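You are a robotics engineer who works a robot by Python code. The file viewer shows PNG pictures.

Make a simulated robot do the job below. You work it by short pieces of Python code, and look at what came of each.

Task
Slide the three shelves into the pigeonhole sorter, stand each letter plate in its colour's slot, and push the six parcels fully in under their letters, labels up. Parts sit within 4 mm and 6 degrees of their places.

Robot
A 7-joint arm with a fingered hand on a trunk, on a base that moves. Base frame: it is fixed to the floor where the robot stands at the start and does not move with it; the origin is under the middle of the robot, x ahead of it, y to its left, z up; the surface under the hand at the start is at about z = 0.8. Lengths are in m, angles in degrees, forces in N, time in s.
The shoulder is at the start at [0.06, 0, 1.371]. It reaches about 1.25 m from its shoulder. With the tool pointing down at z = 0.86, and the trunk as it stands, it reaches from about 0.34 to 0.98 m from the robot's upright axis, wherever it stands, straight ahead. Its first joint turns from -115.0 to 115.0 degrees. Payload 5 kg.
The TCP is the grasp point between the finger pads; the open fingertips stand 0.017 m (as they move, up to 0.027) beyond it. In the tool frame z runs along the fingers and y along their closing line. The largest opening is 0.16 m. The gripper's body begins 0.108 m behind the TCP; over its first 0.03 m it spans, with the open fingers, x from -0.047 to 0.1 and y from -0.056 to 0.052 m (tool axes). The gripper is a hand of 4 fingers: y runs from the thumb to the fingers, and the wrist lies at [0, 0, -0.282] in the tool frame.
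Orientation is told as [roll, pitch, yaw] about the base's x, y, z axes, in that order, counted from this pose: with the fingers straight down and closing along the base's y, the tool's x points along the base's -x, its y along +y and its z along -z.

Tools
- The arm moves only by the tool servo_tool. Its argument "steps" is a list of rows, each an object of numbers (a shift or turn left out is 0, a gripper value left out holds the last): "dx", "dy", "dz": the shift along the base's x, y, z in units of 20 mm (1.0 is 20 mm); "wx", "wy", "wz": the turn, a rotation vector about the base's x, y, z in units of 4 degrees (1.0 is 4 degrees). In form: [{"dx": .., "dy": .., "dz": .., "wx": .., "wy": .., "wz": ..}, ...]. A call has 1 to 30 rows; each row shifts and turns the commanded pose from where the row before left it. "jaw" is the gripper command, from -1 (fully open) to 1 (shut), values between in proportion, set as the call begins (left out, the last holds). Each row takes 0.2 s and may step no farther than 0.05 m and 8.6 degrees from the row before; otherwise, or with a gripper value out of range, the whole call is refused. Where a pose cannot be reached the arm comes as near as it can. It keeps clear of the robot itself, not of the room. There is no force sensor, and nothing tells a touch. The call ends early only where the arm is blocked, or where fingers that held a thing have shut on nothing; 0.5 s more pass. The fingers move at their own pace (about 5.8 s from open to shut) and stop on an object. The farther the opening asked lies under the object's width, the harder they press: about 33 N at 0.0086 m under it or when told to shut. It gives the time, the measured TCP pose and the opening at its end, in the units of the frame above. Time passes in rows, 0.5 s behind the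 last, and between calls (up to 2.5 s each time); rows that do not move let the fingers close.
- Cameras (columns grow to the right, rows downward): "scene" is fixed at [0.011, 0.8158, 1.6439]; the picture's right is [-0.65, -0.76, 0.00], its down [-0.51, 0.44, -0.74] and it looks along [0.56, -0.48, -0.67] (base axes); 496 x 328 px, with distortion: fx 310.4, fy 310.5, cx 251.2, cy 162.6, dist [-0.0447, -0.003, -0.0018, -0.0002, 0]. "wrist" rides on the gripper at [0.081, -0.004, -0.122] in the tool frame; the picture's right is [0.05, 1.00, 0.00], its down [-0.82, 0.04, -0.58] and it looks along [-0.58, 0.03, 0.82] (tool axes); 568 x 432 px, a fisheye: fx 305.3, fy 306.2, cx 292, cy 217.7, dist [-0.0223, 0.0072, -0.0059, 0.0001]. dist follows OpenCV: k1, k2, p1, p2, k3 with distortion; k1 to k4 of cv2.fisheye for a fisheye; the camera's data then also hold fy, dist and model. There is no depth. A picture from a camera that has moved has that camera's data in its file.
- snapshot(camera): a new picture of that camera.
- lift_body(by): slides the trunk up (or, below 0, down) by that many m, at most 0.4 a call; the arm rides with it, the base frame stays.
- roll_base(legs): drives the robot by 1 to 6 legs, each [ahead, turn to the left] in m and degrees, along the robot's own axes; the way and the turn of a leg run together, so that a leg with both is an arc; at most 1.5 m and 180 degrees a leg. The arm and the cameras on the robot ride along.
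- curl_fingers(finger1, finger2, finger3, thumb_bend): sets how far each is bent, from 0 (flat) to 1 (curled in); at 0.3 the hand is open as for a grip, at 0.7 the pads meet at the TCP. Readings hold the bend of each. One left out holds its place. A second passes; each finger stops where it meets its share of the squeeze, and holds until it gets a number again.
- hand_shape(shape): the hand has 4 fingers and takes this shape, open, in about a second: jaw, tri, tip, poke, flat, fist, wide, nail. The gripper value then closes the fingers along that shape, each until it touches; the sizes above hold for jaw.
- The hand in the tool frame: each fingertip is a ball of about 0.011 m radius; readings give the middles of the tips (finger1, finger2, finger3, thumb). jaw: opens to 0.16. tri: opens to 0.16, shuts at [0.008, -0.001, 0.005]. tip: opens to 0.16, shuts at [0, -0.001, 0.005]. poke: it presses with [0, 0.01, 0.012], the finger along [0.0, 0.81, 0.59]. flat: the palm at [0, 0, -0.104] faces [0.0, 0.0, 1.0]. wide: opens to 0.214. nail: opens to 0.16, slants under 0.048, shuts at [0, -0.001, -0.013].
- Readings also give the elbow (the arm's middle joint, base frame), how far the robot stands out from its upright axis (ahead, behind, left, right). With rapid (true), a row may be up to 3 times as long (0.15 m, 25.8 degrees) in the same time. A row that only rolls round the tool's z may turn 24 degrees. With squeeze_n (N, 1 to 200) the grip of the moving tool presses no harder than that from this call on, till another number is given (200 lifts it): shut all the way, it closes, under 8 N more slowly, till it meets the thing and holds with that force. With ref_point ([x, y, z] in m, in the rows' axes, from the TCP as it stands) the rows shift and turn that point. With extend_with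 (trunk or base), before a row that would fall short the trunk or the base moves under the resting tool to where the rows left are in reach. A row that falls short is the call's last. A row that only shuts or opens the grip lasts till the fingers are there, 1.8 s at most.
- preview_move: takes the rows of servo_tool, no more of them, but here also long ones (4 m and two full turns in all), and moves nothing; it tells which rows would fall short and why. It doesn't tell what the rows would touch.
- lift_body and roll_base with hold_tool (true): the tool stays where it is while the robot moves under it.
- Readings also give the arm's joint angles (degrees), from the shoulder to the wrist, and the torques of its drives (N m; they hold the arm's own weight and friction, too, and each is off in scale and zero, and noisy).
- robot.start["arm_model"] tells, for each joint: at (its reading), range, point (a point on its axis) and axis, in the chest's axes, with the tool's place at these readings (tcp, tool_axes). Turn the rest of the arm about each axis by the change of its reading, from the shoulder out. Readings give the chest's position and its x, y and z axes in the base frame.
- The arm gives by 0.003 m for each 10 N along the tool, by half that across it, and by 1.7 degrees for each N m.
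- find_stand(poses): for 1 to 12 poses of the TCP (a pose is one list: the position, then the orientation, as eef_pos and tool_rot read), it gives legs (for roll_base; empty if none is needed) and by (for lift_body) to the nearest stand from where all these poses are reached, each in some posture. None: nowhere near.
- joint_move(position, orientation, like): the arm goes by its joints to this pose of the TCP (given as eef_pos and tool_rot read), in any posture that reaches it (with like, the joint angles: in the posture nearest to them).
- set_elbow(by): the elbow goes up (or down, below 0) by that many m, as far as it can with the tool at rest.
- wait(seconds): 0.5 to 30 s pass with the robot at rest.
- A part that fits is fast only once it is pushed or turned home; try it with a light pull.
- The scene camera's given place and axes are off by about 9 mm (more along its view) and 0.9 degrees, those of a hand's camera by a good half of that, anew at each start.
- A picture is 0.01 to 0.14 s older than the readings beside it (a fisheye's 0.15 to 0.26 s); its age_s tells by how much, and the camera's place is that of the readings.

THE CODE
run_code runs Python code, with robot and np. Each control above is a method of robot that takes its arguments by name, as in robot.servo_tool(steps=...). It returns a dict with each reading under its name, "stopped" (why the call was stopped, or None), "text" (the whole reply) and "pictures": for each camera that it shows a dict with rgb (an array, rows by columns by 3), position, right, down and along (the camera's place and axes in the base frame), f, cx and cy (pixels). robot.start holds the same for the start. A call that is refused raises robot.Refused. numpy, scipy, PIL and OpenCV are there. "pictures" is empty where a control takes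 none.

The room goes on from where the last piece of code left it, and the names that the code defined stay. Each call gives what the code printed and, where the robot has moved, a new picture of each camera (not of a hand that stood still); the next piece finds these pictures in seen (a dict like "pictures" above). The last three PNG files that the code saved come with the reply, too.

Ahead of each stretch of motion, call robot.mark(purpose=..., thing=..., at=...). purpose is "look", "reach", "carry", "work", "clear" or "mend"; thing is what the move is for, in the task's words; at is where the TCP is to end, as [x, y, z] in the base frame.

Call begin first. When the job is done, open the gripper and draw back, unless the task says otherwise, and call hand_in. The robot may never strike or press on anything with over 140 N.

Request:
begin()

```text
The code runs in /workdir/runs/start0.
time_s: 0.0
eef_pos: [0.5924, 0.3589, 1.1775]
tool_rot: [-0.1, 0.0, 0.1]
grip_width: 0.1599
shape: jaw
bend: [0.3, 0.3, 0.3, 0.3]
fingertips: [[0.0299, 0.0902, 0.0077], [0.0005, 0.09, 0.0068], [-0.031, 0.0904, 0.0067], [-0.0001, -0.0919, 0.0038]]
joint angles: [-18.8, 33.3, 19.6, 106.0, -15.6, 43.3, -43.1]
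joint torques: [0.54, -42.88, 4.32, -13.12, -0.15, -0.36, 0.33]
elbow: [0.3458, 0.1172, 1.7647]
trunk travel left (down, up): [-0.726, 0.264]
robot x, y, heading: [-0.0013, -0.0001, -0.2]
stands out: [0.661, 0.31, 0.461, 0.35]
chest position: [-0.0007, 0.0006, 1.3701]
chest axes: [[1.0, 0.0, -0.0001], [0.0, 1.0, -0.0002], [0.0001, 0.0002, 1.0]]
at 0 s; pictures: scene, wrist
```

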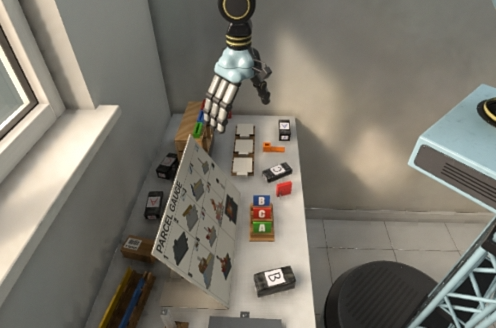

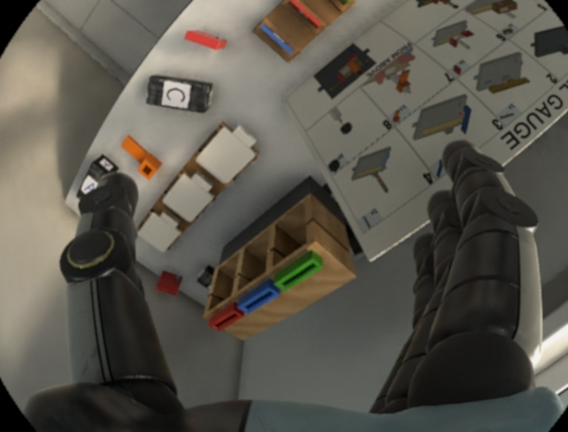

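```python
import cv2, json
from PIL import Image
s=robot.start
print({k:v for k,v in s.items() if k not in('pictures','text')})
for c,p in s['pictures'].items():
    print(c,{k:v for k,v in p.items() if k!='rgb'})
def up(img,name,f=3,box=None):
    if box: img=img[box[1]:box[3],box[0]:box[2]]
    Image.fromarray(cv2.resize(img,None,fx=f,fy=f,interpolation=cv2.INTER_CUBIC)).save(name)
up(s['pictures']['scene']['rgb'],'a.png',4,(90,80,340,328))
up(s['pictures']['wrist']['rgb'],'b.png',3)
```

```text
{'stopped': None, 'time_s': 0.0, 'eef_pos': [0.5924, 0.3589, 1.1775], 'tool_rot': [-0.1, 0.0, 0.1], 'grip_width': 0.1599, 'shape': 'jaw', 'bend': [0.3, 0.3, 0.3, 0.3], 'fingertips': [[0.0299, 0.0902, 0.0077], [0.0005, 0.09, 0.0068], [-0.031, 0.0904, 0.0067], [-0.0001, -0.0919, 0.0038]], 'joint angles': [-18.8, 33.3, 19.6, 106.0, -15.6, 43.3, -43.1], 'joint torques': [0.54, -42.88, 4.32, -13.12, -0.15, -0.36, 0.33], 'elbow': [0.3458, 0.1172, 1.7647], 'trunk travel left (down, up)': [-0.726, 0.264], 'robot x, y, heading': [-0.0013, -0.0001, -0.2], 'stands out': [0.661, 0.31, 0.461, 0.35], 'chest position': [-0.0007, 0.0006, 1.3701], 'chest axes': [[1.0, 0.0, -0.0001], [0.0, 1.0, -0.0002], [0.0001, 0.0002, 1.0]], 'arm_model': {'at': [-18.85, 33.34, 19.6, 106.03, -15.62, 43.25, -43.09], 'range': [[-112.0, 112.0], [-18.0, 155.0], [-147.0, 147.0], [2.0, 147.0], [-164.0, 164.0], [-115.0, 115.0], [-172.0, 172.0]], 'point': [[0.0599, -0.0003, -0.0999], [0.0599, -0.0003, 0.0001], [0.1378, 0.0263, 0.1252], [0.347, 0.1129, 0.3948], [0.4452, 0.2009, 0.3159], [0.5919, 0.3578, 0.0878], [0.592, 0.3578, 0.0178]], 'axis': [[0.0001, 0.0002, -1.0], [-0.323, 0.9464, 0.0002], [0.5201, 0.1773, 0.8355], [-0.5695, 0.801, 0.1844], [0.4682, 0.5005, -0.7282], [-0.7303, 0.6831, -0.0001], [0.0002, 0.0001,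 -1.0]], 'slides': [False, False, False, False, False, False, False], 'tcp': [0.592, 0.3578, -0.1939], 'tool_axes': [[-1.0, -0.0001, -0.0002], [-0.0001, 1.0, 0.0001], [0.0002, 0.0001, -1.0]]}}
scene {'position': array([0.011 , 0.8158, 1.6439]), 'right': array([-0.6531, -0.7573,  0.    ]), 'down': array([-0.5095,  0.4394, -0.7399]), 'along': array([ 0.5603, -0.4832, -0.6728]), 'f': 310.4, 'cx': 251.2, 'cy': 162.6, 'fy': 310.5, 'dist': array([-0.0447, -0.003 , -0.0018, -0.0002,  0.    ]), 'model': 'radial', 'age_s': 0.123}
wrist {'position': array([0.5097, 0.3552, 1.2993]), 'right': array([-5.200e-02,  9.987e-01, -5.000e-04]), 'down': array([0.8156, 0.0428, 0.577 ]), 'along': array([ 0.5763,  0.0296, -0.8167]), 'f': 305.3, 'cx': 292.0, 'cy': 217.7, 'fy': 306.2, 'dist': array([-0.0223,  0.0072, -0.0059,  0.0001]), 'model': 'fisheye', 'age_s': 0.236}
at 0 s; pictures: a.png, b.png
```

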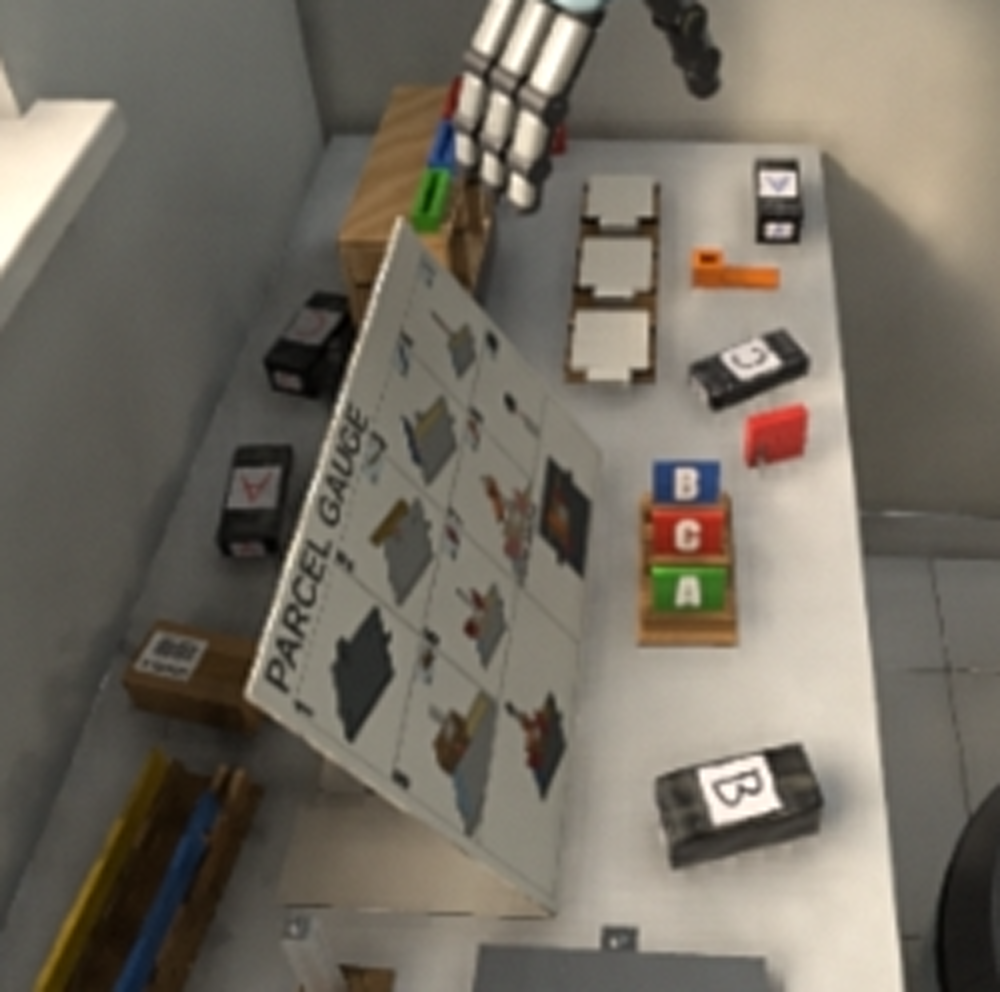

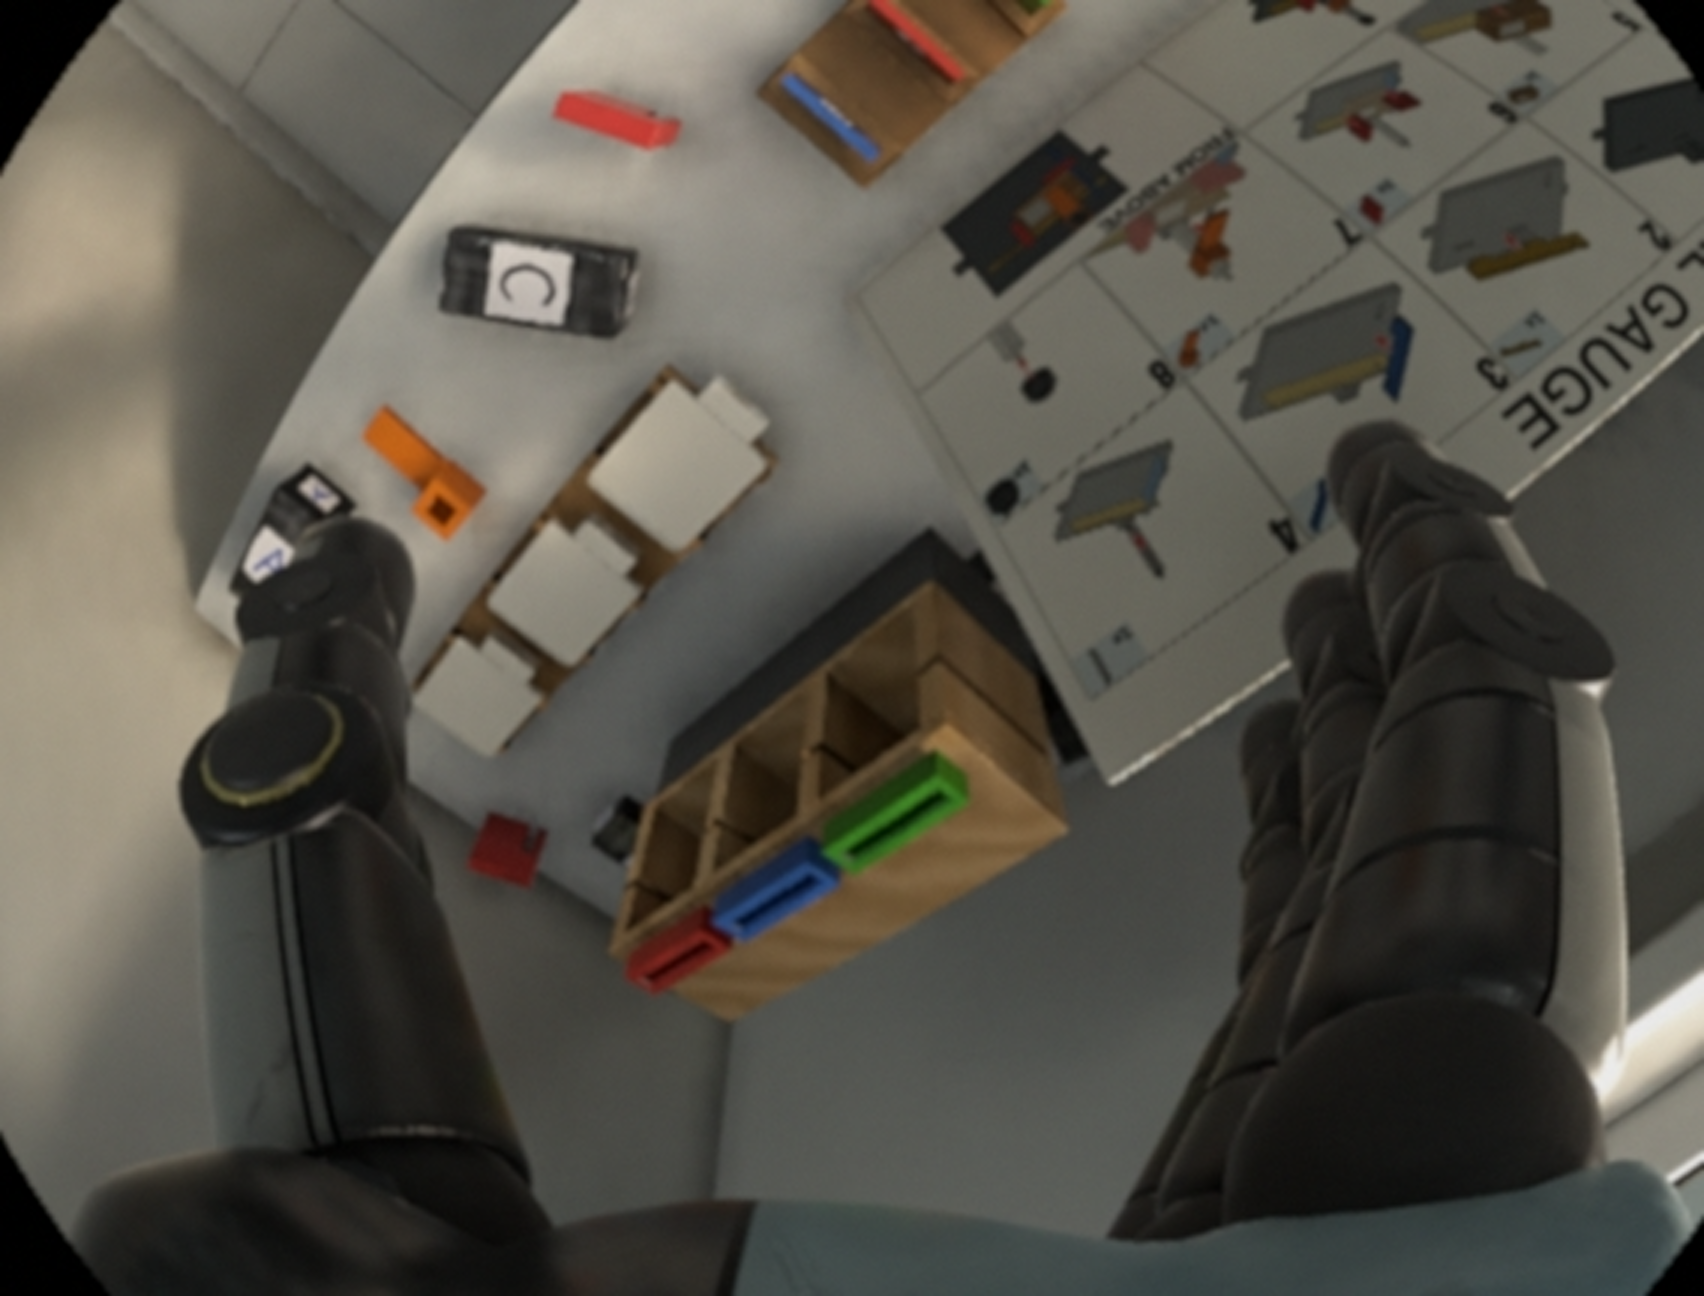

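```python
from scipy.spatial.transform import Rotation as Rot
from scipy.optimize import least_squares
np.set_printoptions(precision=4,suppress=True,linewidth=150)
def camR(p):
    M=np.array([p['right'],p['down'],p['along']],float).T
    u,_,vt=np.linalg.svd(M); return u@vt
def proj(p,X):
    X=np.asarray(X,float); sh=X.shape[:-1]
    c=(X.reshape(-1,3)-p['position'])@camR(p)
    d=p['dist']
    if p['model']=='fisheye':
        r=np.hypot(c[:,0],c[:,1])+1e-12; th=np.arctan2(r,c[:,2])
        td=th*(1+d[0]*th**2+d[1]*th**4+d[2]*th**6+d[3]*th**8)
        x=c[:,0]/r*td;y=c[:,1]/r*td
        bad=th>1.5
    else:
        a=c[:,0]/c[:,2];b=c[:,1]/c[:,2];r2=a*a+b*b
        k=1+d[0]*r2+d[1]*r2**2+d[4]*r2**3
        x=a*k+2*d[2]*a*b+d[3]*(r2+2*a*a);y=b*k+d[2]*(r2+2*b*b)+2*d[3]*a*b
        bad=(c[:,2]<=0)|(r2>2)
    o=np.stack([p['f']*x+p['cx'],p['fy']*y+p['cy']],-1); o[bad]=-1000
    return o.reshape(sh+(2,))
def ray(p,uv):
    K=np.array([[p['f'],0,p['cx']],[0,p['fy'],p['cy']],[0,0,1.]])
    uv=np.array(uv,float).reshape(1,1,2)
    if p['model']=='fisheye': n=cv2.fisheye.undistortPoints(uv,K,np.array(p['dist'],float))[0,0]
    else: n=cv2.undistortPoints(uv,K,np.array(p['dist'],float))[0,0]
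    v=camR(p)@np.array([n[0],n[1],1]); return v/np.linalg.norm(v)
def onz(p,uv,z):
    v=ray(p,uv); o=np.array(p['position']); return o+v*(z-o[2])/v[2]
def tri(obs):
    A=np.zeros((3,3));b=np.zeros(3)
    for p,uv in obs:
        v=ray(p,uv);M=np.eye(3)-np.outer(v,v);A+=M;b+=M@p['position']
    X=np.linalg.solve(A,b)
    return X,[np.round(proj(p,X)-uv,1) for p,uv in obs]
S0=s['pictures']['scene'];W0=s['pictures']['wrist']
sa=lambda x,y:np.array([90+(x+.5)/4-.5,80+(y+.5)/4-.5])
wb=lambda x,y:np.array([(x+.5)/3-.5,(y+.5)/3-.5])
for n,a,b in [('table corner',(822,148),(195,607)),('C label',(750,356),(529,283)),('rack corner',(655,381),(668,366)),('rack corner2',(567,380),(778,462)),('sorter top back near',(340,240),(1068,828)),('sorter top back far',(395,88),(730,1020)),('board top',(400,216),(1113,783)),('board bot',(603,455),(855,295)),('orange hole',(709,258),(441,511)),('B plate top',(720,462),(785,78)),('B plate top2',(653,462),(876,157))]:
    print(n,tri([(S0,sa(*a)),(W0,wb(*b))]))
for a in [(822,148),(903,990),(330,138),(10,915)]: print(onz(S0,sa(*a),0.8))
r=robot.snapshot(camera='scene'); print(r.keys()); print(np.abs(r['pictures']['scene']['rgb'].astype(int)-S0['rgb']).mean())
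```

```text
table corner (array([ 0.8866, -0.2426,  0.7368]), [array([ 0.2, -0.2]), array([ 0.5, -0.1])])
C label (array([0.6117, 0.1659, 0.8122]), [array([-0.3,  0.1]), array([-0.6, -0.4])])
rack corner (array([0.6722, 0.2373, 0.7795]), [array([-0.6, -0.1]), array([-0.9, -0.9])])
rack corner2 (array([0.7314, 0.3035, 0.7808]), [array([-0.9, -0.3]), array([-1.2, -1.8])])
sorter top back near (array([0.8253, 0.4655, 0.9866]), [array([-0.7, -1. ]), array([-0.4, -2.7])])
sorter top back far (array([1.0193, 0.2879, 0.9808]), [array([-0.4, -1.4]), array([ 0.5, -3. ])])
board top (array([0.7298, 0.4529, 1.0587]), [array([-0.5, -0.6]), array([-0.4, -2.1])])
board bot (array([0.6222, 0.3462, 0.7919]), [array([-1. , -0.2]), array([-1.4, -1.7])])
orange hole (array([0.7637, 0.0788, 0.7961]), [array([-0.4,  0. ]), array([-0.6, -0.4])])
B plate top (array([0.5025, 0.3116, 0.8573]), [array([-0.4,  0. ]), array([-0.7, -0.6])])
B plate top2 (array([0.5396, 0.3548, 0.8578]), [array([-0.5, -0. ]), array([-0.9, -0.9])])
[ 0.8251 -0.1667  0.8   ]
[0.1273 0.4967 0.8   ]
[1.2336 0.2728 0.8   ]
[0.55   0.9197 0.8   ]
dict_keys(['stopped', 'text', 'taken', 'pictures'])
0.8326776816155258
at 0 s; pictures: none, as the robot has not moved
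```

```python
def snap(cam,n=6):
    ps=[robot.snapshot(camera=cam)['pictures'][cam] for i in range(n)]
    p=dict(ps[-1]); p['rgb']=np.mean([q['rgb'] for q in ps],0).round().astype(np.uint8); return p
S0=snap('scene',10);W0=snap('wrist',10)
TH=46.5
def setT(th):
    global TH,RT
    TH=th;RT=Rot.from_euler('z',th,degrees=True).as_matrix()
setT(46.5)
B=lambda t:np.asarray(t,float)@RT.T
T=lambda b:np.asarray(b,float)@RT
def ortho(p,z,u0,u1,v0,v1,res=0.001,name=None,grid=0.05,gamma=1):
    us=np.arange(u1,u0,-res);vs=np.arange(v1,v0,-res)
    U,V=np.meshgrid(us,vs,indexing='ij')
    uv=proj(p,B(np.stack([U,V,0*U+z],-1))).astype(np.float32)
    im=cv2.remap(p['rgb'],uv[...,0],uv[...,1],cv2.INTER_CUBIC)
    if gamma!=1: im=(255*(im/255.)**gamma).astype(np.uint8)
    if grid:
        ov=im.copy()
        for u in np.arange(np.ceil(u0/grid)*grid,u1,grid):
            y=int(round((u1-u)/res));cv2.line(ov,(0,y),(im.shape[1],y),(0,255,255),1);
        for v in np.arange(np.ceil(v0/grid)*grid,v1,grid):
            x=int(round((v1-v)/res));cv2.line(ov,(x,0),(x,im.shape[0]),(0,255,255),1)
        im=cv2.addWeighted(im,.75,ov,.25,0)
        for u in np.arange(np.ceil(u0/grid)*grid,u1,grid): cv2.putText(im,'%.2f'%u,(0,int((u1-u)/res)-2),0,.4,(255,255,0),1)
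        for v in np.arange(np.ceil(v0/grid)*grid,v1,grid): cv2.putText(im,'%.2f'%v,(int((v1-v)/res)+2,12),0,.4,(255,255,0),1)
    if name: Image.fromarray(im).save(name)
    return im
ortho(S0,0.78,0.35,1.15,-0.9,0.4,0.001,'a.png',0.1)
ortho(W0,0.78,0.35,1.15,-0.9,0.4,0.001,'b.png',0.1)
up(S0['rgb'],'c.png',3)
print(T(s['eef_pos']),T(S0['position']),T([0.8253, 0.4655, 0.9866]),T([1.0193, 0.2879, 0.9808]),T([0.7298, 0.4529, 1.0587]),T([0.6222, 0.3462, 0.7919]))
```

```text
[ 0.6681 -0.1827  1.1775] [0.5993 0.5536 1.6439] [ 0.9058 -0.2782  0.9866] [ 0.9105 -0.5412  0.9808] [ 0.8309 -0.2176  1.0587] [ 0.6794 -0.213   0.7919]
at 0 s; pictures: a.png, b.png, c.png
```

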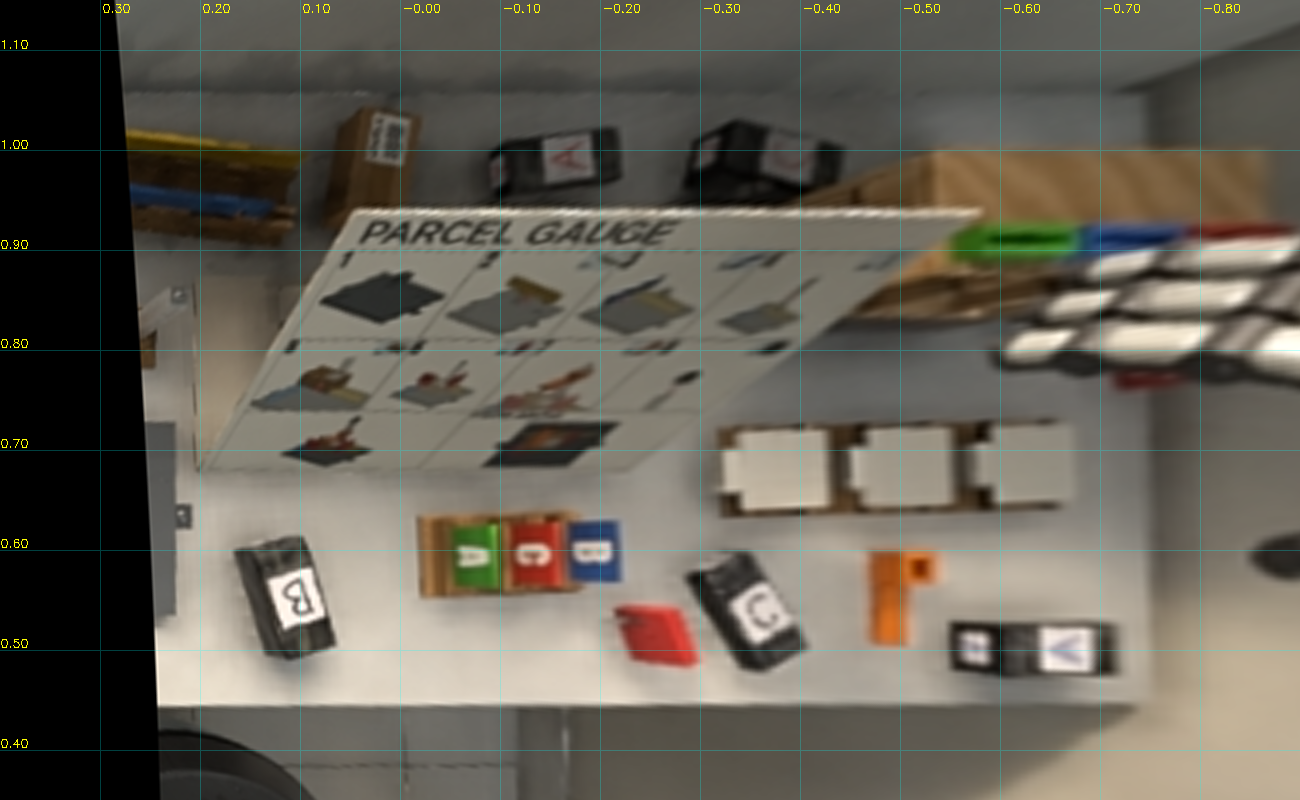

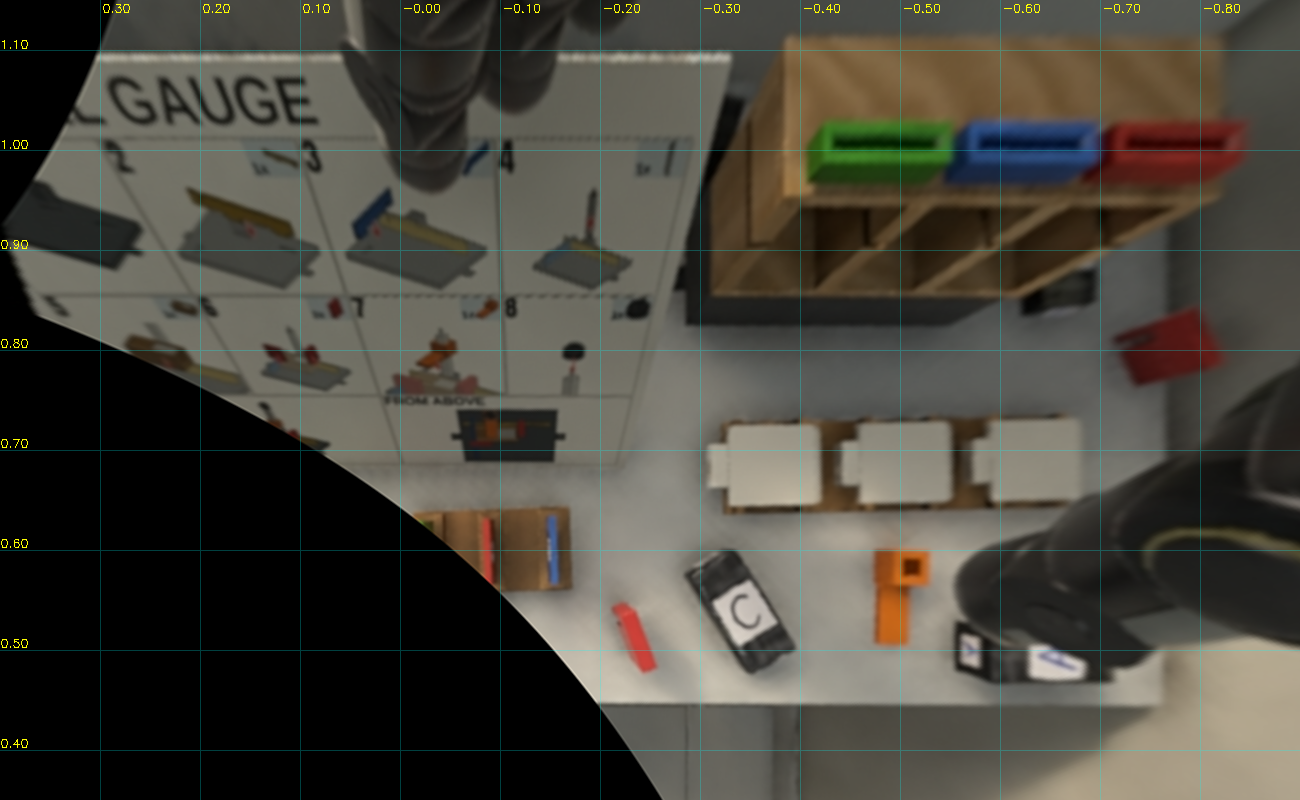

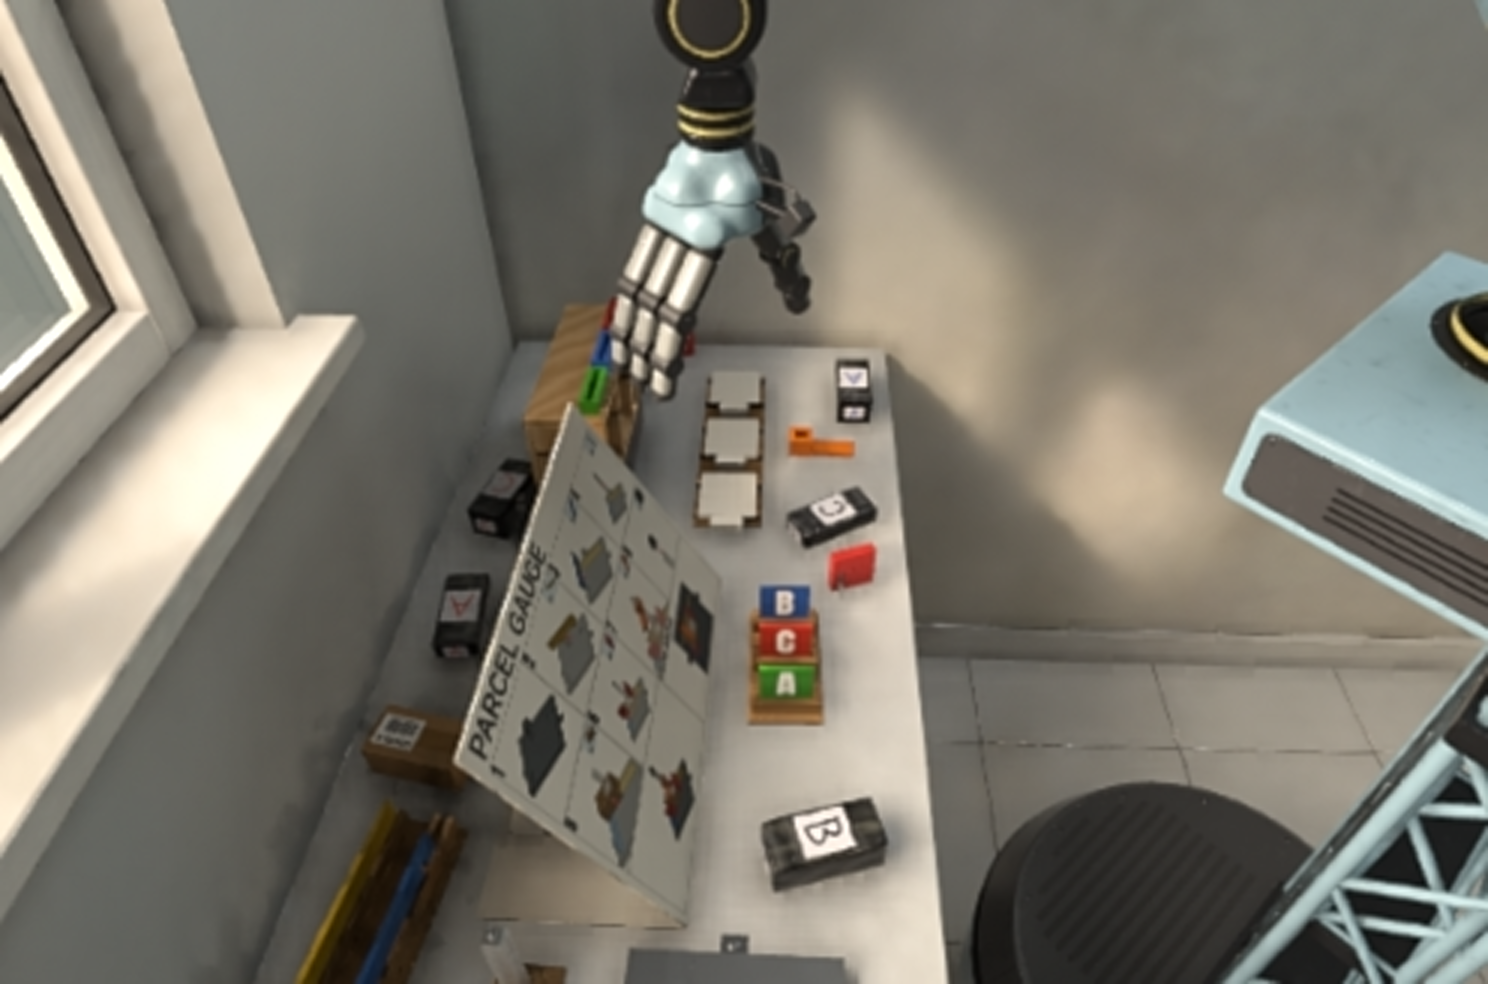

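```python
from scipy.spatial.transform import Slerp
R0=np.diag([-1.,1,-1])
def Rread(rot): return Rot.from_euler('xyz',rot,degrees=True).as_matrix()@R0
def rotread(R): return Rot.from_matrix(R@R0.T).as_euler('xyz',degrees=True)
def ori(yaw,tilt=0,roll=0,spin=0):
    # table frame; tilt>0: fingers point forward along yaw heading
    return Rot.from_euler('ZXY',[yaw,roll,-tilt],degrees=True).as_matrix()@Rot.from_euler('z',spin,degrees=True).as_matrix()@R0
def meas(r): return T(r['eef_pos']),RT.T@Rread(r['tool_rot'])
def ypr(R):
    e=Rot.from_matrix(R@R0.T).as_euler('ZXY',degrees=True); return np.array([e[0],-e[2],e[1]])
class St: pass
st=St(); st.last=s; st.p=T([0.592,0.358,1.177]); st.R=RT.T@R0
LOG=[]; PICS=[]
def keep(p,r,tag):
    p=dict(p); p['tp'],p['tR']=meas(r); p['cp'],p['cR']=st.p.copy(),st.R.copy(); p['tips']=np.array(r['fingertips']); p['tag']=tag; p['q']=r['joint angles']; PICS.append(p); return p
keep(W0,s,'start')
def rows_for(way,v=0.025,w=6.0,p0=None,Rs=None,ease=True):
    P=[st.p if p0 is None else p0]+[np.array(a,float) for a,b in way]
    Rl=[st.R if Rs is None else Rs]
    for a,b in way: Rl.append(Rl[-1] if b is None else b)
    L=[max(np.linalg.norm(P[i+1]-P[i])/v,np.degrees(Rot.from_matrix(Rl[i+1]@Rl[i].T).magnitude())/w,1e-6) for i in range(len(way))]
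    c=np.r_[0,np.cumsum(L)]
    n=int(np.ceil(c[-1]+(1 if ease and c[-1]>1 else 0)))
    wt=np.ones(n)
    if ease and n>2: wt[0]=wt[-1]=.5
    t=np.r_[0,np.cumsum(wt)]/wt.sum()*c[-1]; t[-1]=c[-1]
    pp=np.stack([np.interp(t,c,np.array(P)[:,k]) for k in range(3)],1)
    RR=Slerp(c,Rot.from_matrix(Rl))(t)
    rows=[]
    for i in range(n):
        d=B(pp[i+1]-pp[i])/0.02; ww=B((RR[i+1]*RR[i].inv()).as_rotvec(degrees=True))/4
        rows.append(dict(zip(['dx','dy','dz','wx','wy','wz'],map(float,np.r_[d,ww]))))
    return rows,pp,RR.as_matrix()
def rep(r):
    p,R=meas(r)
    print('t',r['time_s'],'stop',r['stopped'],'| p',p,'ypr',ypr(R).round(1),'| err mm',((p-st.p)*1000).round(1),'deg',Rot.from_matrix(R@st.R.T).as_rotvec(degrees=True).round(1),'| w',r['grip_width'],'q',r['joint angles'])
def note(r,tag=''):
    st.last=r; LOG.append((tag,{k:v for k,v in r.items() if k!='pictures'},st.p.copy(),st.R.copy())); rep(r)
def jawof(w): return float(np.clip(1-2*w/0.16,-1,1))
def go(way,v=0.025,w=6.0,width=None,tag='',hold=0,ease=True,**kw):
    rows,pp,RR=rows_for(way,v,w,ease=ease)
    rows+= [{}]*hold
    if width is not None: kw['jaw']=jawof(width)
    for i in range(0,len(rows),30):
        r=robot.servo_tool(steps=rows[i:i+30],**kw)
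        j=min(i+30,len(pp)-1); st.p,st.R=pp[j],RR[j]
        note(r,tag)
        if r['stopped'] or np.linalg.norm(meas(r)[0]-st.p)>0.012: print(r['text']); raise RuntimeError('short')
    return r
def pv(way,p0=None,Rs=None):
    rows,_,_=rows_for(way,0.08,20,p0,Rs,False); r=robot.preview_move(steps=rows); print(r['text'])
def look(tag,name='w.png',f=3,gamma=0.75):
    p=keep(snap('wrist',6),st.last,tag)
    if name: up((255*(p['rgb']/255.)**gamma).astype(np.uint8),name,f)
    print('pic',len(PICS)-1,tag); return p
def mark(purpose,thing,at): robot.mark(purpose=purpose,thing=thing,at=[float(x) for x in B(at)])
print(st.p,ypr(st.R), ori(0,30))
way=[([0.63,-0.31,1.0],ori(-62,12))]
pv(way)
mark('reach','first shelf',way[0][0])
r=robot.hand_shape(shape='tip'); note(r); print(r['fingertips'],r['bend'])
r=go(way); print(r['text']); look('way to shelf 1')
```

```text
[ 0.6672 -0.183   1.177 ] [-46.5  -0.    0. ] [[-0.866  0.     0.5  ]
 [ 0.     1.     0.   ]
 [-0.5    0.    -0.866]]
every row is in reach
fingertips at the last pose, as now bent (base frame): [[0.656, 0.338, 0.986], [0.684, 0.33, 0.993], [0.712, 0.322, 0.999], [0.635, 0.155, 0.996]]
t 0.9 stop None | p [ 0.6682 -0.1826  1.1775] ypr [-46.4  -0.   -0.1] | err mm [1.  0.4 0.5] deg [-0.1  0.1  0.1] | w 0.1599 q [-18.8, 33.3, 19.6, 106.0, -15.6, 43.2, -43.1]
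[[0.03, 0.1228, -0.0137], [0.0005, 0.09, 0.0068], [-0.0305, 0.1231, -0.014], [0.0003, -0.093, 0.0038]] [0.03, 0.3, 0.03, 0.25]
t 3.6 stop None | p [ 0.6314 -0.3114  0.999 ] ypr [-62.2  12.   -0.1] | err mm [ 1.4 -1.4 -1. ] deg [-0.   0.1 -0.2] | w 0.1599 q [-27.9, 46.1, -2.8, 112.1, -25.8, 14.2, -23.5]
time_s: 3.6
eef_pos: [0.6605, 0.2437, 0.999]
tool_rot: [-0.1, -12.0, -15.7]
grip_width: 0.1599
shape: tip
bend: [0.01, 0.3, 0.01, 0.3]
fingertips: [[0.0296, 0.1248, -0.0151], [0.0004, 0.0902, 0.0061], [-0.0302, 0.1249, -0.015], [0.0003, -0.093, 0.0038]]
joint angles: [-27.9, 46.1, -2.8, 112.1, -25.8, 14.2, -23.5]
joint torques: [0.44, -47.37, -1.14, -8.3, -0.29, -0.62, 0.28]
elbow: [0.4063, 0.1796, 1.688]
joints allow a turn about the tool's z of: [280.0, -190.0]
trunk travel left (down, up): [-0.726, 0.264]
robot x, y, heading: [-0.0013, -0.0001, -0.2]
stands out: [0.733, 0.31, 0.39, 0.35]
chest position: [-0.0005, 0.0003, 1.3701]
chest axes: [[1.0, 0.0, -0.0003], [0.0, 1.0, 0.0], [0.0003, 0.0, 1.0]]
pic 1 way to shelf 1
at 4 s; pictures: scene, wrist, w.png
```

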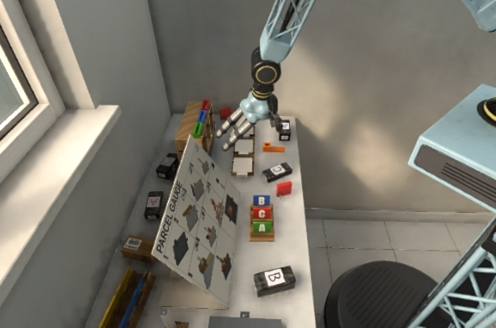

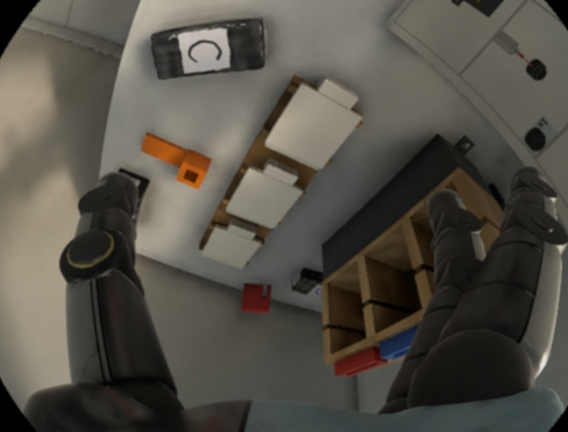

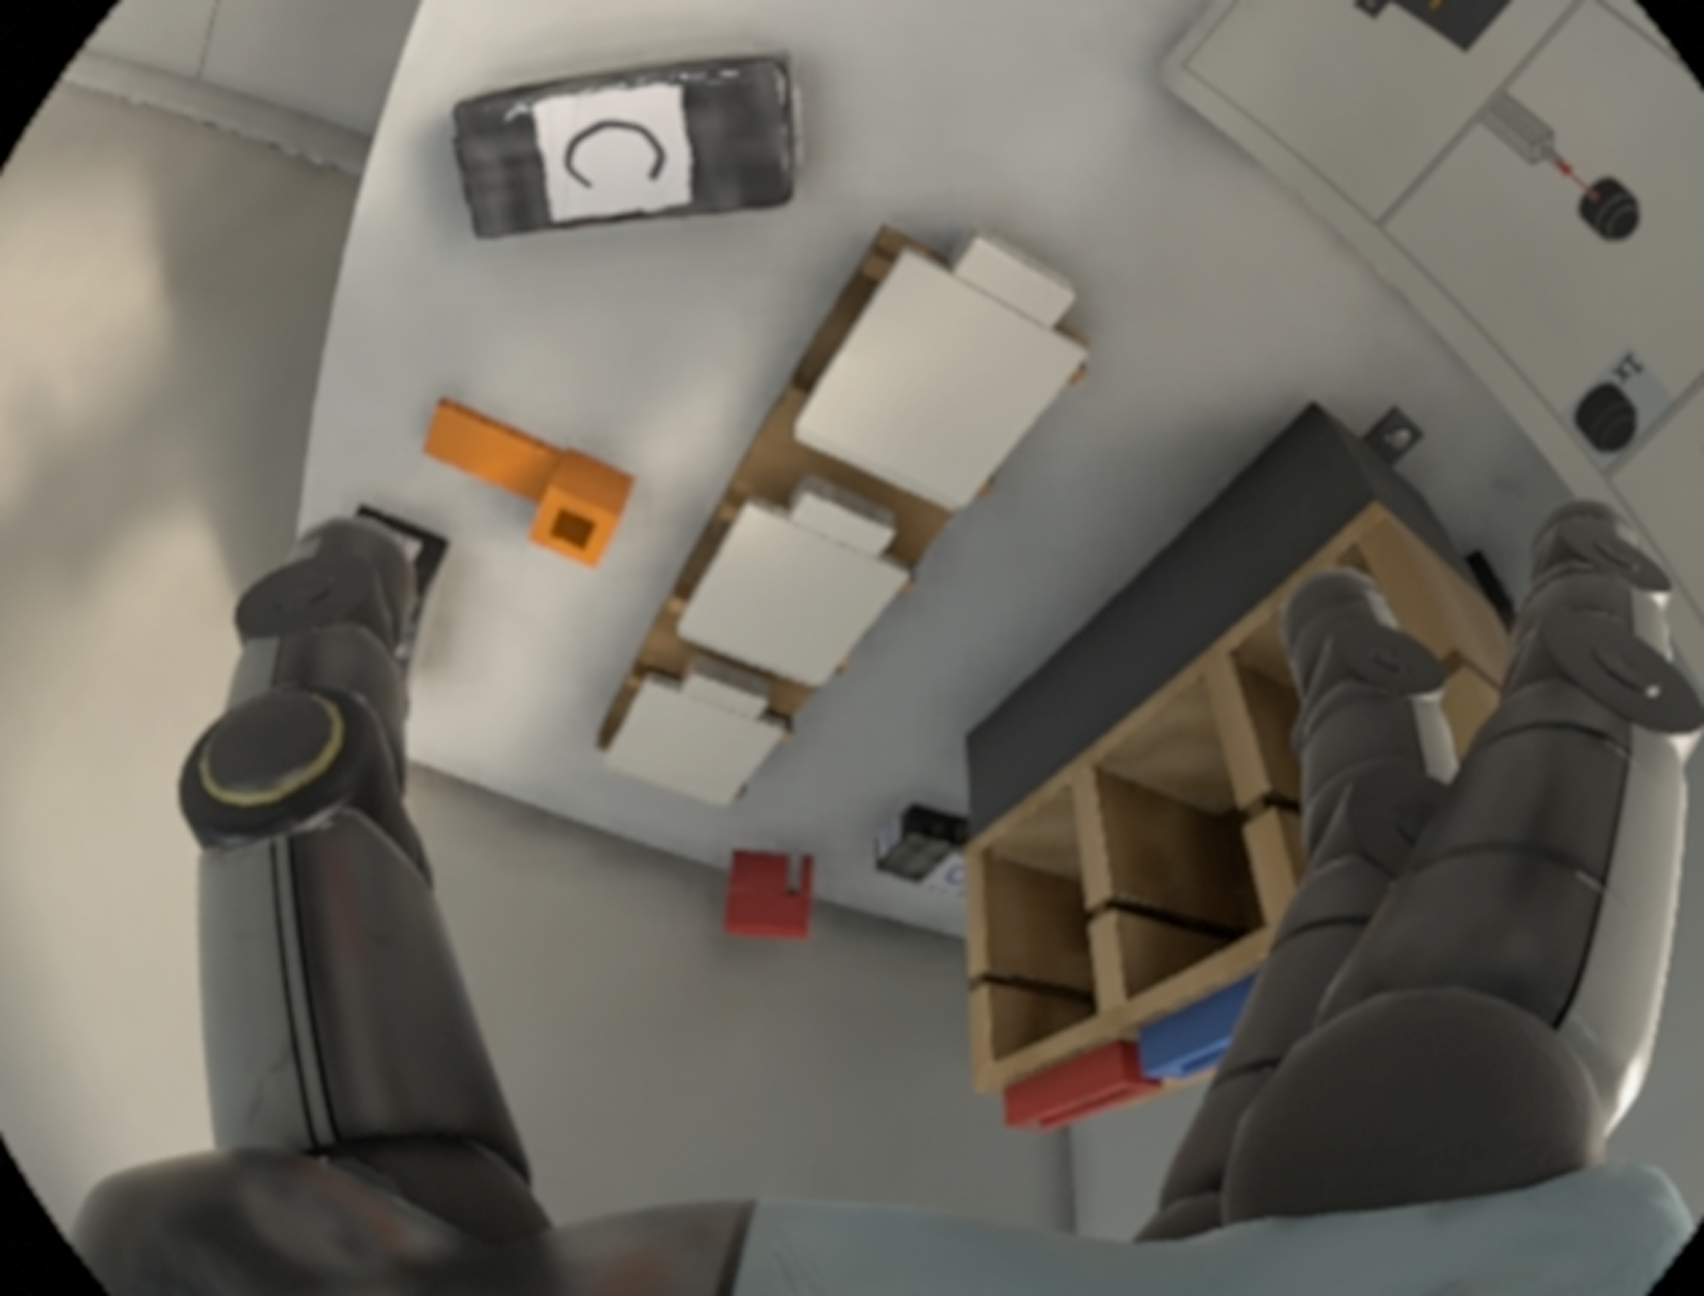

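```python
def zoom(p,box,f,name=None,gamma=0.8,lines=None,pts=None,stretch=False,step=10):
    x0,y0,x1,y1=box
    im=p['rgb'].astype(np.float32)
    xs=(np.arange((x1-x0)*f)/f+x0).astype(np.float32);ys=(np.arange((y1-y0)*f)/f+y0).astype(np.float32)
    X,Y=np.meshgrid(xs,ys); im=cv2.remap(im,X,Y,cv2.INTER_LANCZOS4).clip(0,255)
    if stretch:
        lo,hi=np.percentile(im,[0.5,99.8]); im=((im-lo)/(hi-lo)*255).clip(0,255)
    im=np.ascontiguousarray((255*(im/255)**gamma).astype(np.uint8))
    for x in range(-(-x0//step)*step,x1,step):
        cv2.line(im,((x-x0)*f,0),((x-x0)*f,8),(255,255,0),1);cv2.putText(im,str(x),((x-x0)*f+2,20),0,.4,(255,255,0),1)
    for y in range(-(-y0//step)*step,y1,step):
        cv2.line(im,(0,(y-y0)*f),(8,(y-y0)*f),(255,255,0),1);cv2.putText(im,str(y),(10,(y-y0)*f+4),0,.4,(255,255,0),1)
    if lines is not None:
        for a,b in lines:
            q=(proj(p,B(np.linspace(a,b,12)))-[x0,y0])*f
            cv2.polylines(im,[(q*16).astype(np.int32)],False,(0,255,255),1,cv2.LINE_AA,4)
    if pts is not None:
        for a in pts:
            q=(proj(p,B(a))-[x0,y0])*f; cv2.circle(im,tuple(int(x) for x in q),3,(255,0,255),1)
    if name: Image.fromarray(im).save(name)
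    return im
zoom(PICS[1],(190,65,380,275),6,'a.png',1.3,stretch=True)
zoom(PICS[0],(130,110,280,260),8,'b.png',1.3,stretch=True)
zoom(S0,(220,115,270,185),14,'c.png',1.3,stretch=True);
```

```text
at 4 s; pictures: a.png, b.png, c.png
```

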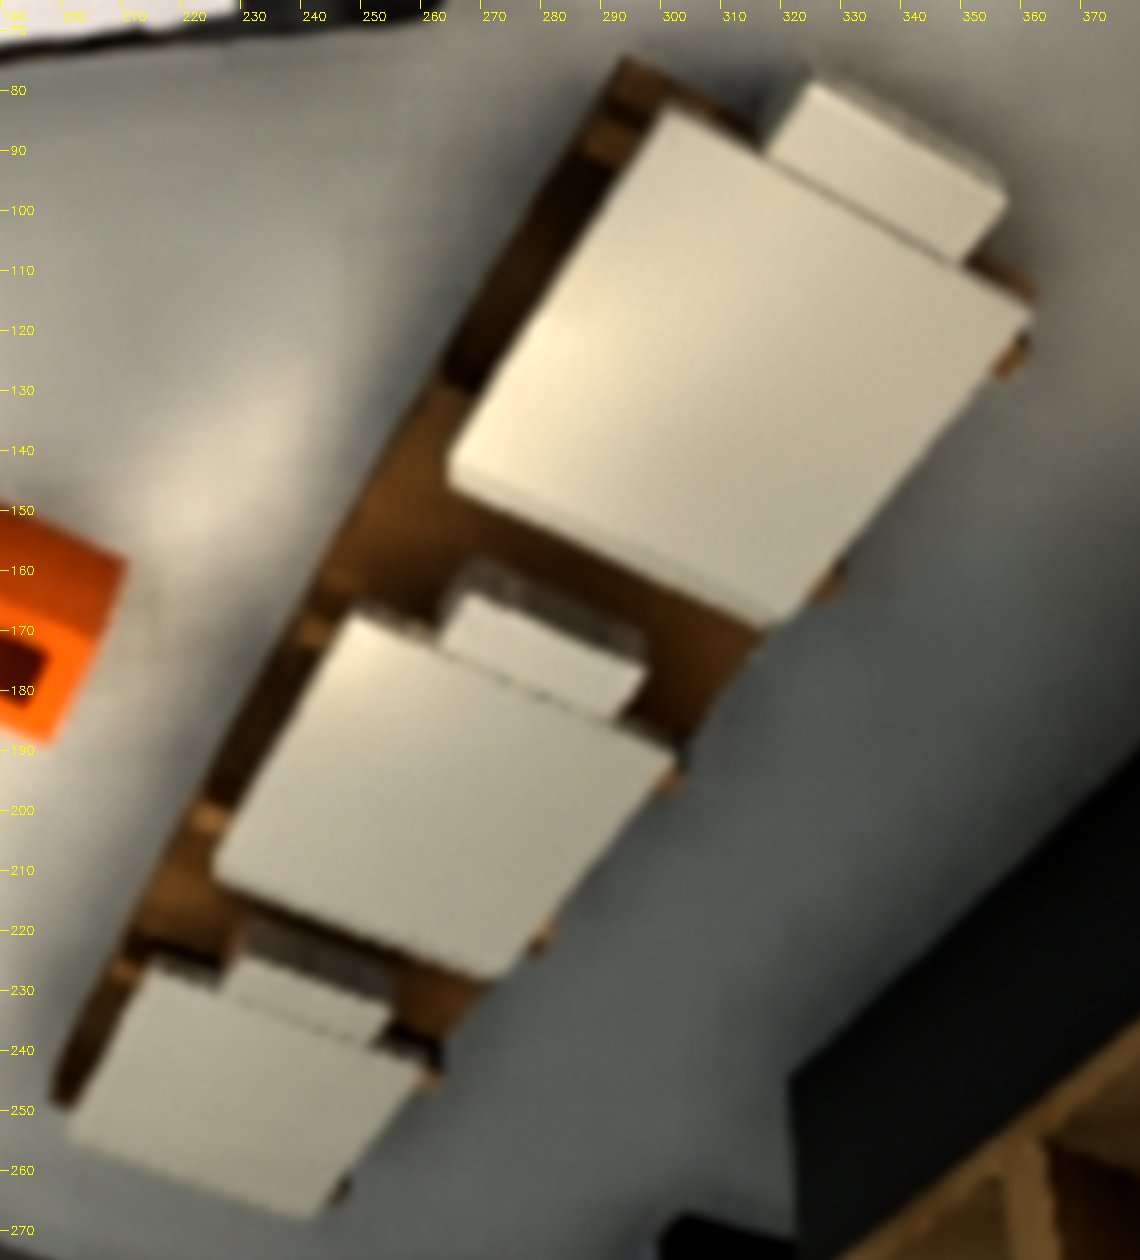

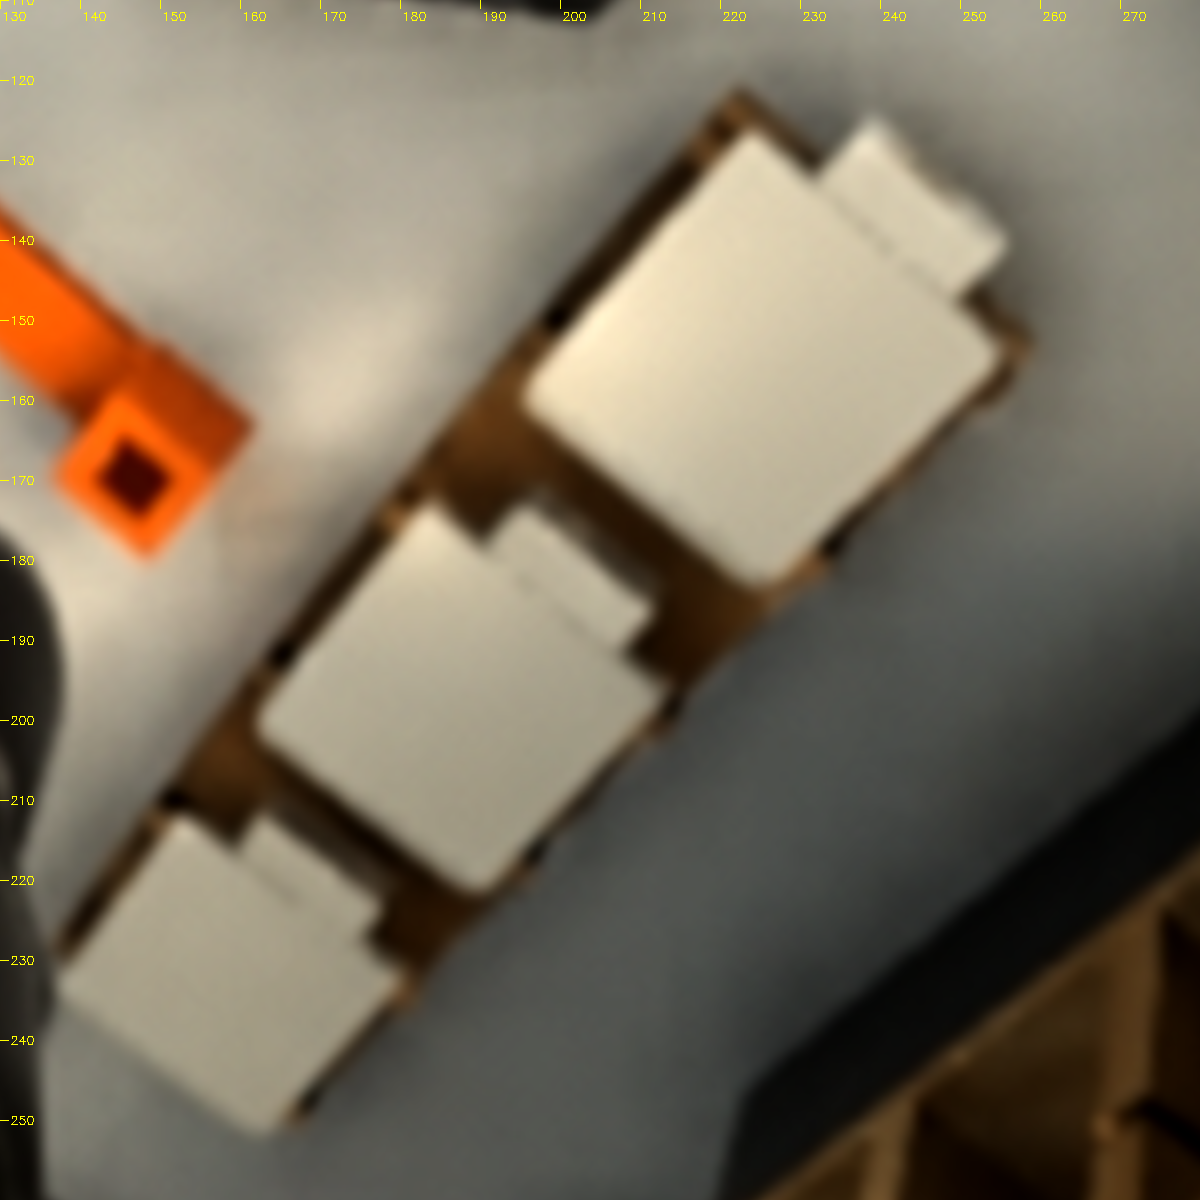

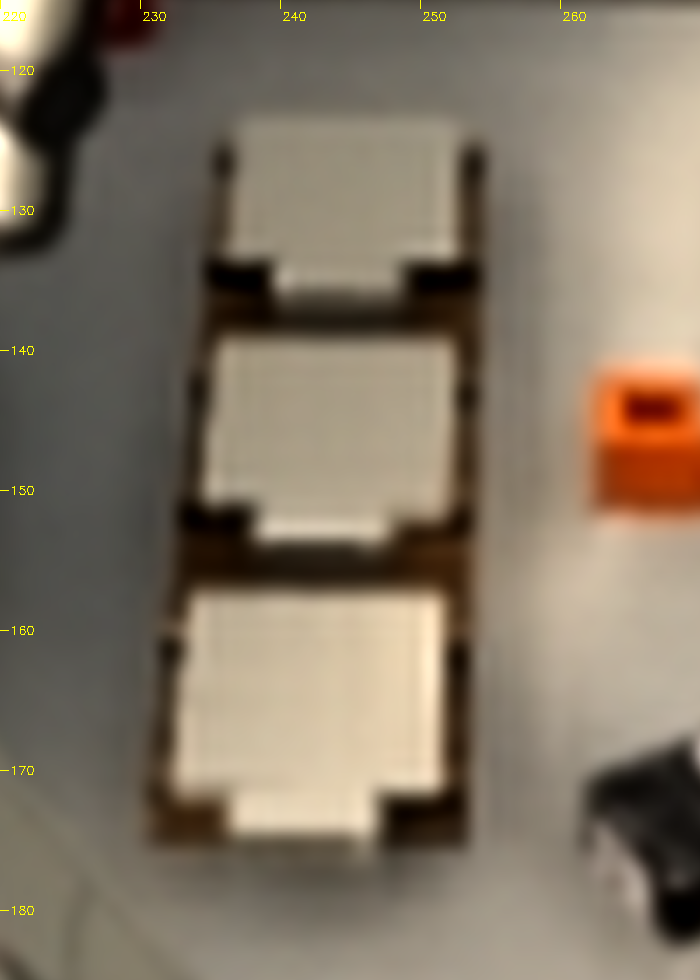

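```python
z1=lambda x,y:np.array([190+x/6,65+y/6]); z0=lambda x,y:np.array([130+x/8,110+y/8])
OBS={}
def ob(name,i,uv): OBS.setdefault(name,{})[i]=np.array(uv,float)
for n,a,b in [('s1_tab_a',(873,118),(815,80)),('s1_tab_b',(1009,243),(1009,200)),('s1_fa',(750,130),(668,106)),('s1_fb',(1002,356),(1034,314)),('s1_ta',(817,180),(765,155)),('s1_tb',(955,297),(958,263)),
 ('s2_tab_a',(525,506),(465,594)),('s2_tab_b',(654,607),(648,670)),('s2_fa',(428,503),(352,614)),('s2_fb',(667,690),(677,760)),('s3_tab_a',(262,817),(245,955)),('s3_tab_b',(384,909),(393,1012)),('s3_fa',(177,818),(150,963)),('s3_fb',(402,985),(428,1065)),
 ('orange_hole',(135,480),(4,670)),('orange_c',(148,563),(50,745)),('rack_c',(740,90),(627,56))]:
    ob(n,0,z0(*a));ob(n,1,z1(*b))
for n,o in OBS.items():
    X,e=tri([(PICS[i],uv) for i,uv in o.items()]);print(n,T(X),e)
zoom(PICS[1],(300,120,520,385),5,'a.png',0.6)
zoom(PICS[0],(190,165,370,345),7,'b.png',0.6)
p=PICS[1]
zoom(p,(0,100,568,330),3,'c.png',0.6,pts=[p['tp']+p['tR']@t for t in p['tips']],step=20)
for p in PICS: print(p['tR'].T@(T(p['position'])-p['tp']), (p['tR'].T@RT.T@camR(p)).T.ravel())
```

```text
s1_tab_a [ 0.6612 -0.3001  0.8056] [array([-0.4,  1. ]), array([ 0.3, -1.7])]
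s1_tab_b [ 0.7007 -0.2987  0.8107] [array([-0.5,  1. ]), array([ 0.5, -1.7])]
s1_fa [ 0.643  -0.3182  0.808 ] [array([-0.1,  0.1]), array([ 0. , -0.2])]
s1_fb [ 0.7153 -0.3137  0.819 ] [array([ 0., -0.]), array([-0. ,  0.1])]
s1_ta [ 0.661  -0.316   0.8107] [array([-0.2,  0.4]), array([ 0.2, -0.7])]
s1_tb [ 0.7002 -0.3141  0.813 ] [array([-0.2,  0.4]), array([ 0.2, -0.7])]
s2_tab_a [ 0.6621 -0.4233  0.8136] [array([-0.8,  0.4]), array([ 1.1, -0.9])]
s2_tab_b [ 0.7002 -0.4177  0.8199] [array([-0.5,  0.3]), array([ 0.6, -0.6])]
s2_fa [ 0.644  -0.4367  0.8174] [array([-0.7,  0.2]), array([ 1. , -0.6])]
s2_fb [ 0.7146 -0.429   0.8271] [array([-0.8,  0.4]), array([ 1. , -0.9])]
s3_tab_a [ 0.6625 -0.5363  0.8241] [array([-0.4,  0. ]), array([ 0.5, -0.2])]
s3_tab_b [ 0.7022 -0.5378  0.8224] [array([-0.6,  0.1]), array([ 0.8, -0.4])]
s3_fa [ 0.6462 -0.5637  0.8137] [array([-0.4, -0. ]), array([ 0.5, -0.1])]
s3_fb [ 0.7217 -0.5607  0.8156] [array([-0.3,  0.1]), array([ 0.4, -0.2])]
orange_hole [ 0.5853 -0.4721  0.8336] [array([-0.7, -0.2]), array([ 1.1, -0.1])]
orange_c [ 0.6001 -0.4927  0.8278] [array([-0.4, -0.1]), array([ 0.6, -0.1])]
rack_c [ 0.6366 -0.3212  0.7857] [array([-0.,  0.]), array([ 0., -0.])]
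[ 0.0827 -0.0038 -0.1218] [ 0.0503  0.9987 -0.0012 -0.8157  0.0403 -0.5771 -0.5763  0.03    0.8167]
[ 0.0826 -0.0048 -0.123 ] [ 0.0504  0.9987  0.0003 -0.8146  0.0413 -0.5785 -0.5778  0.0289  0.8157]
at 4 s; pictures: a.png, b.png, c.png
```

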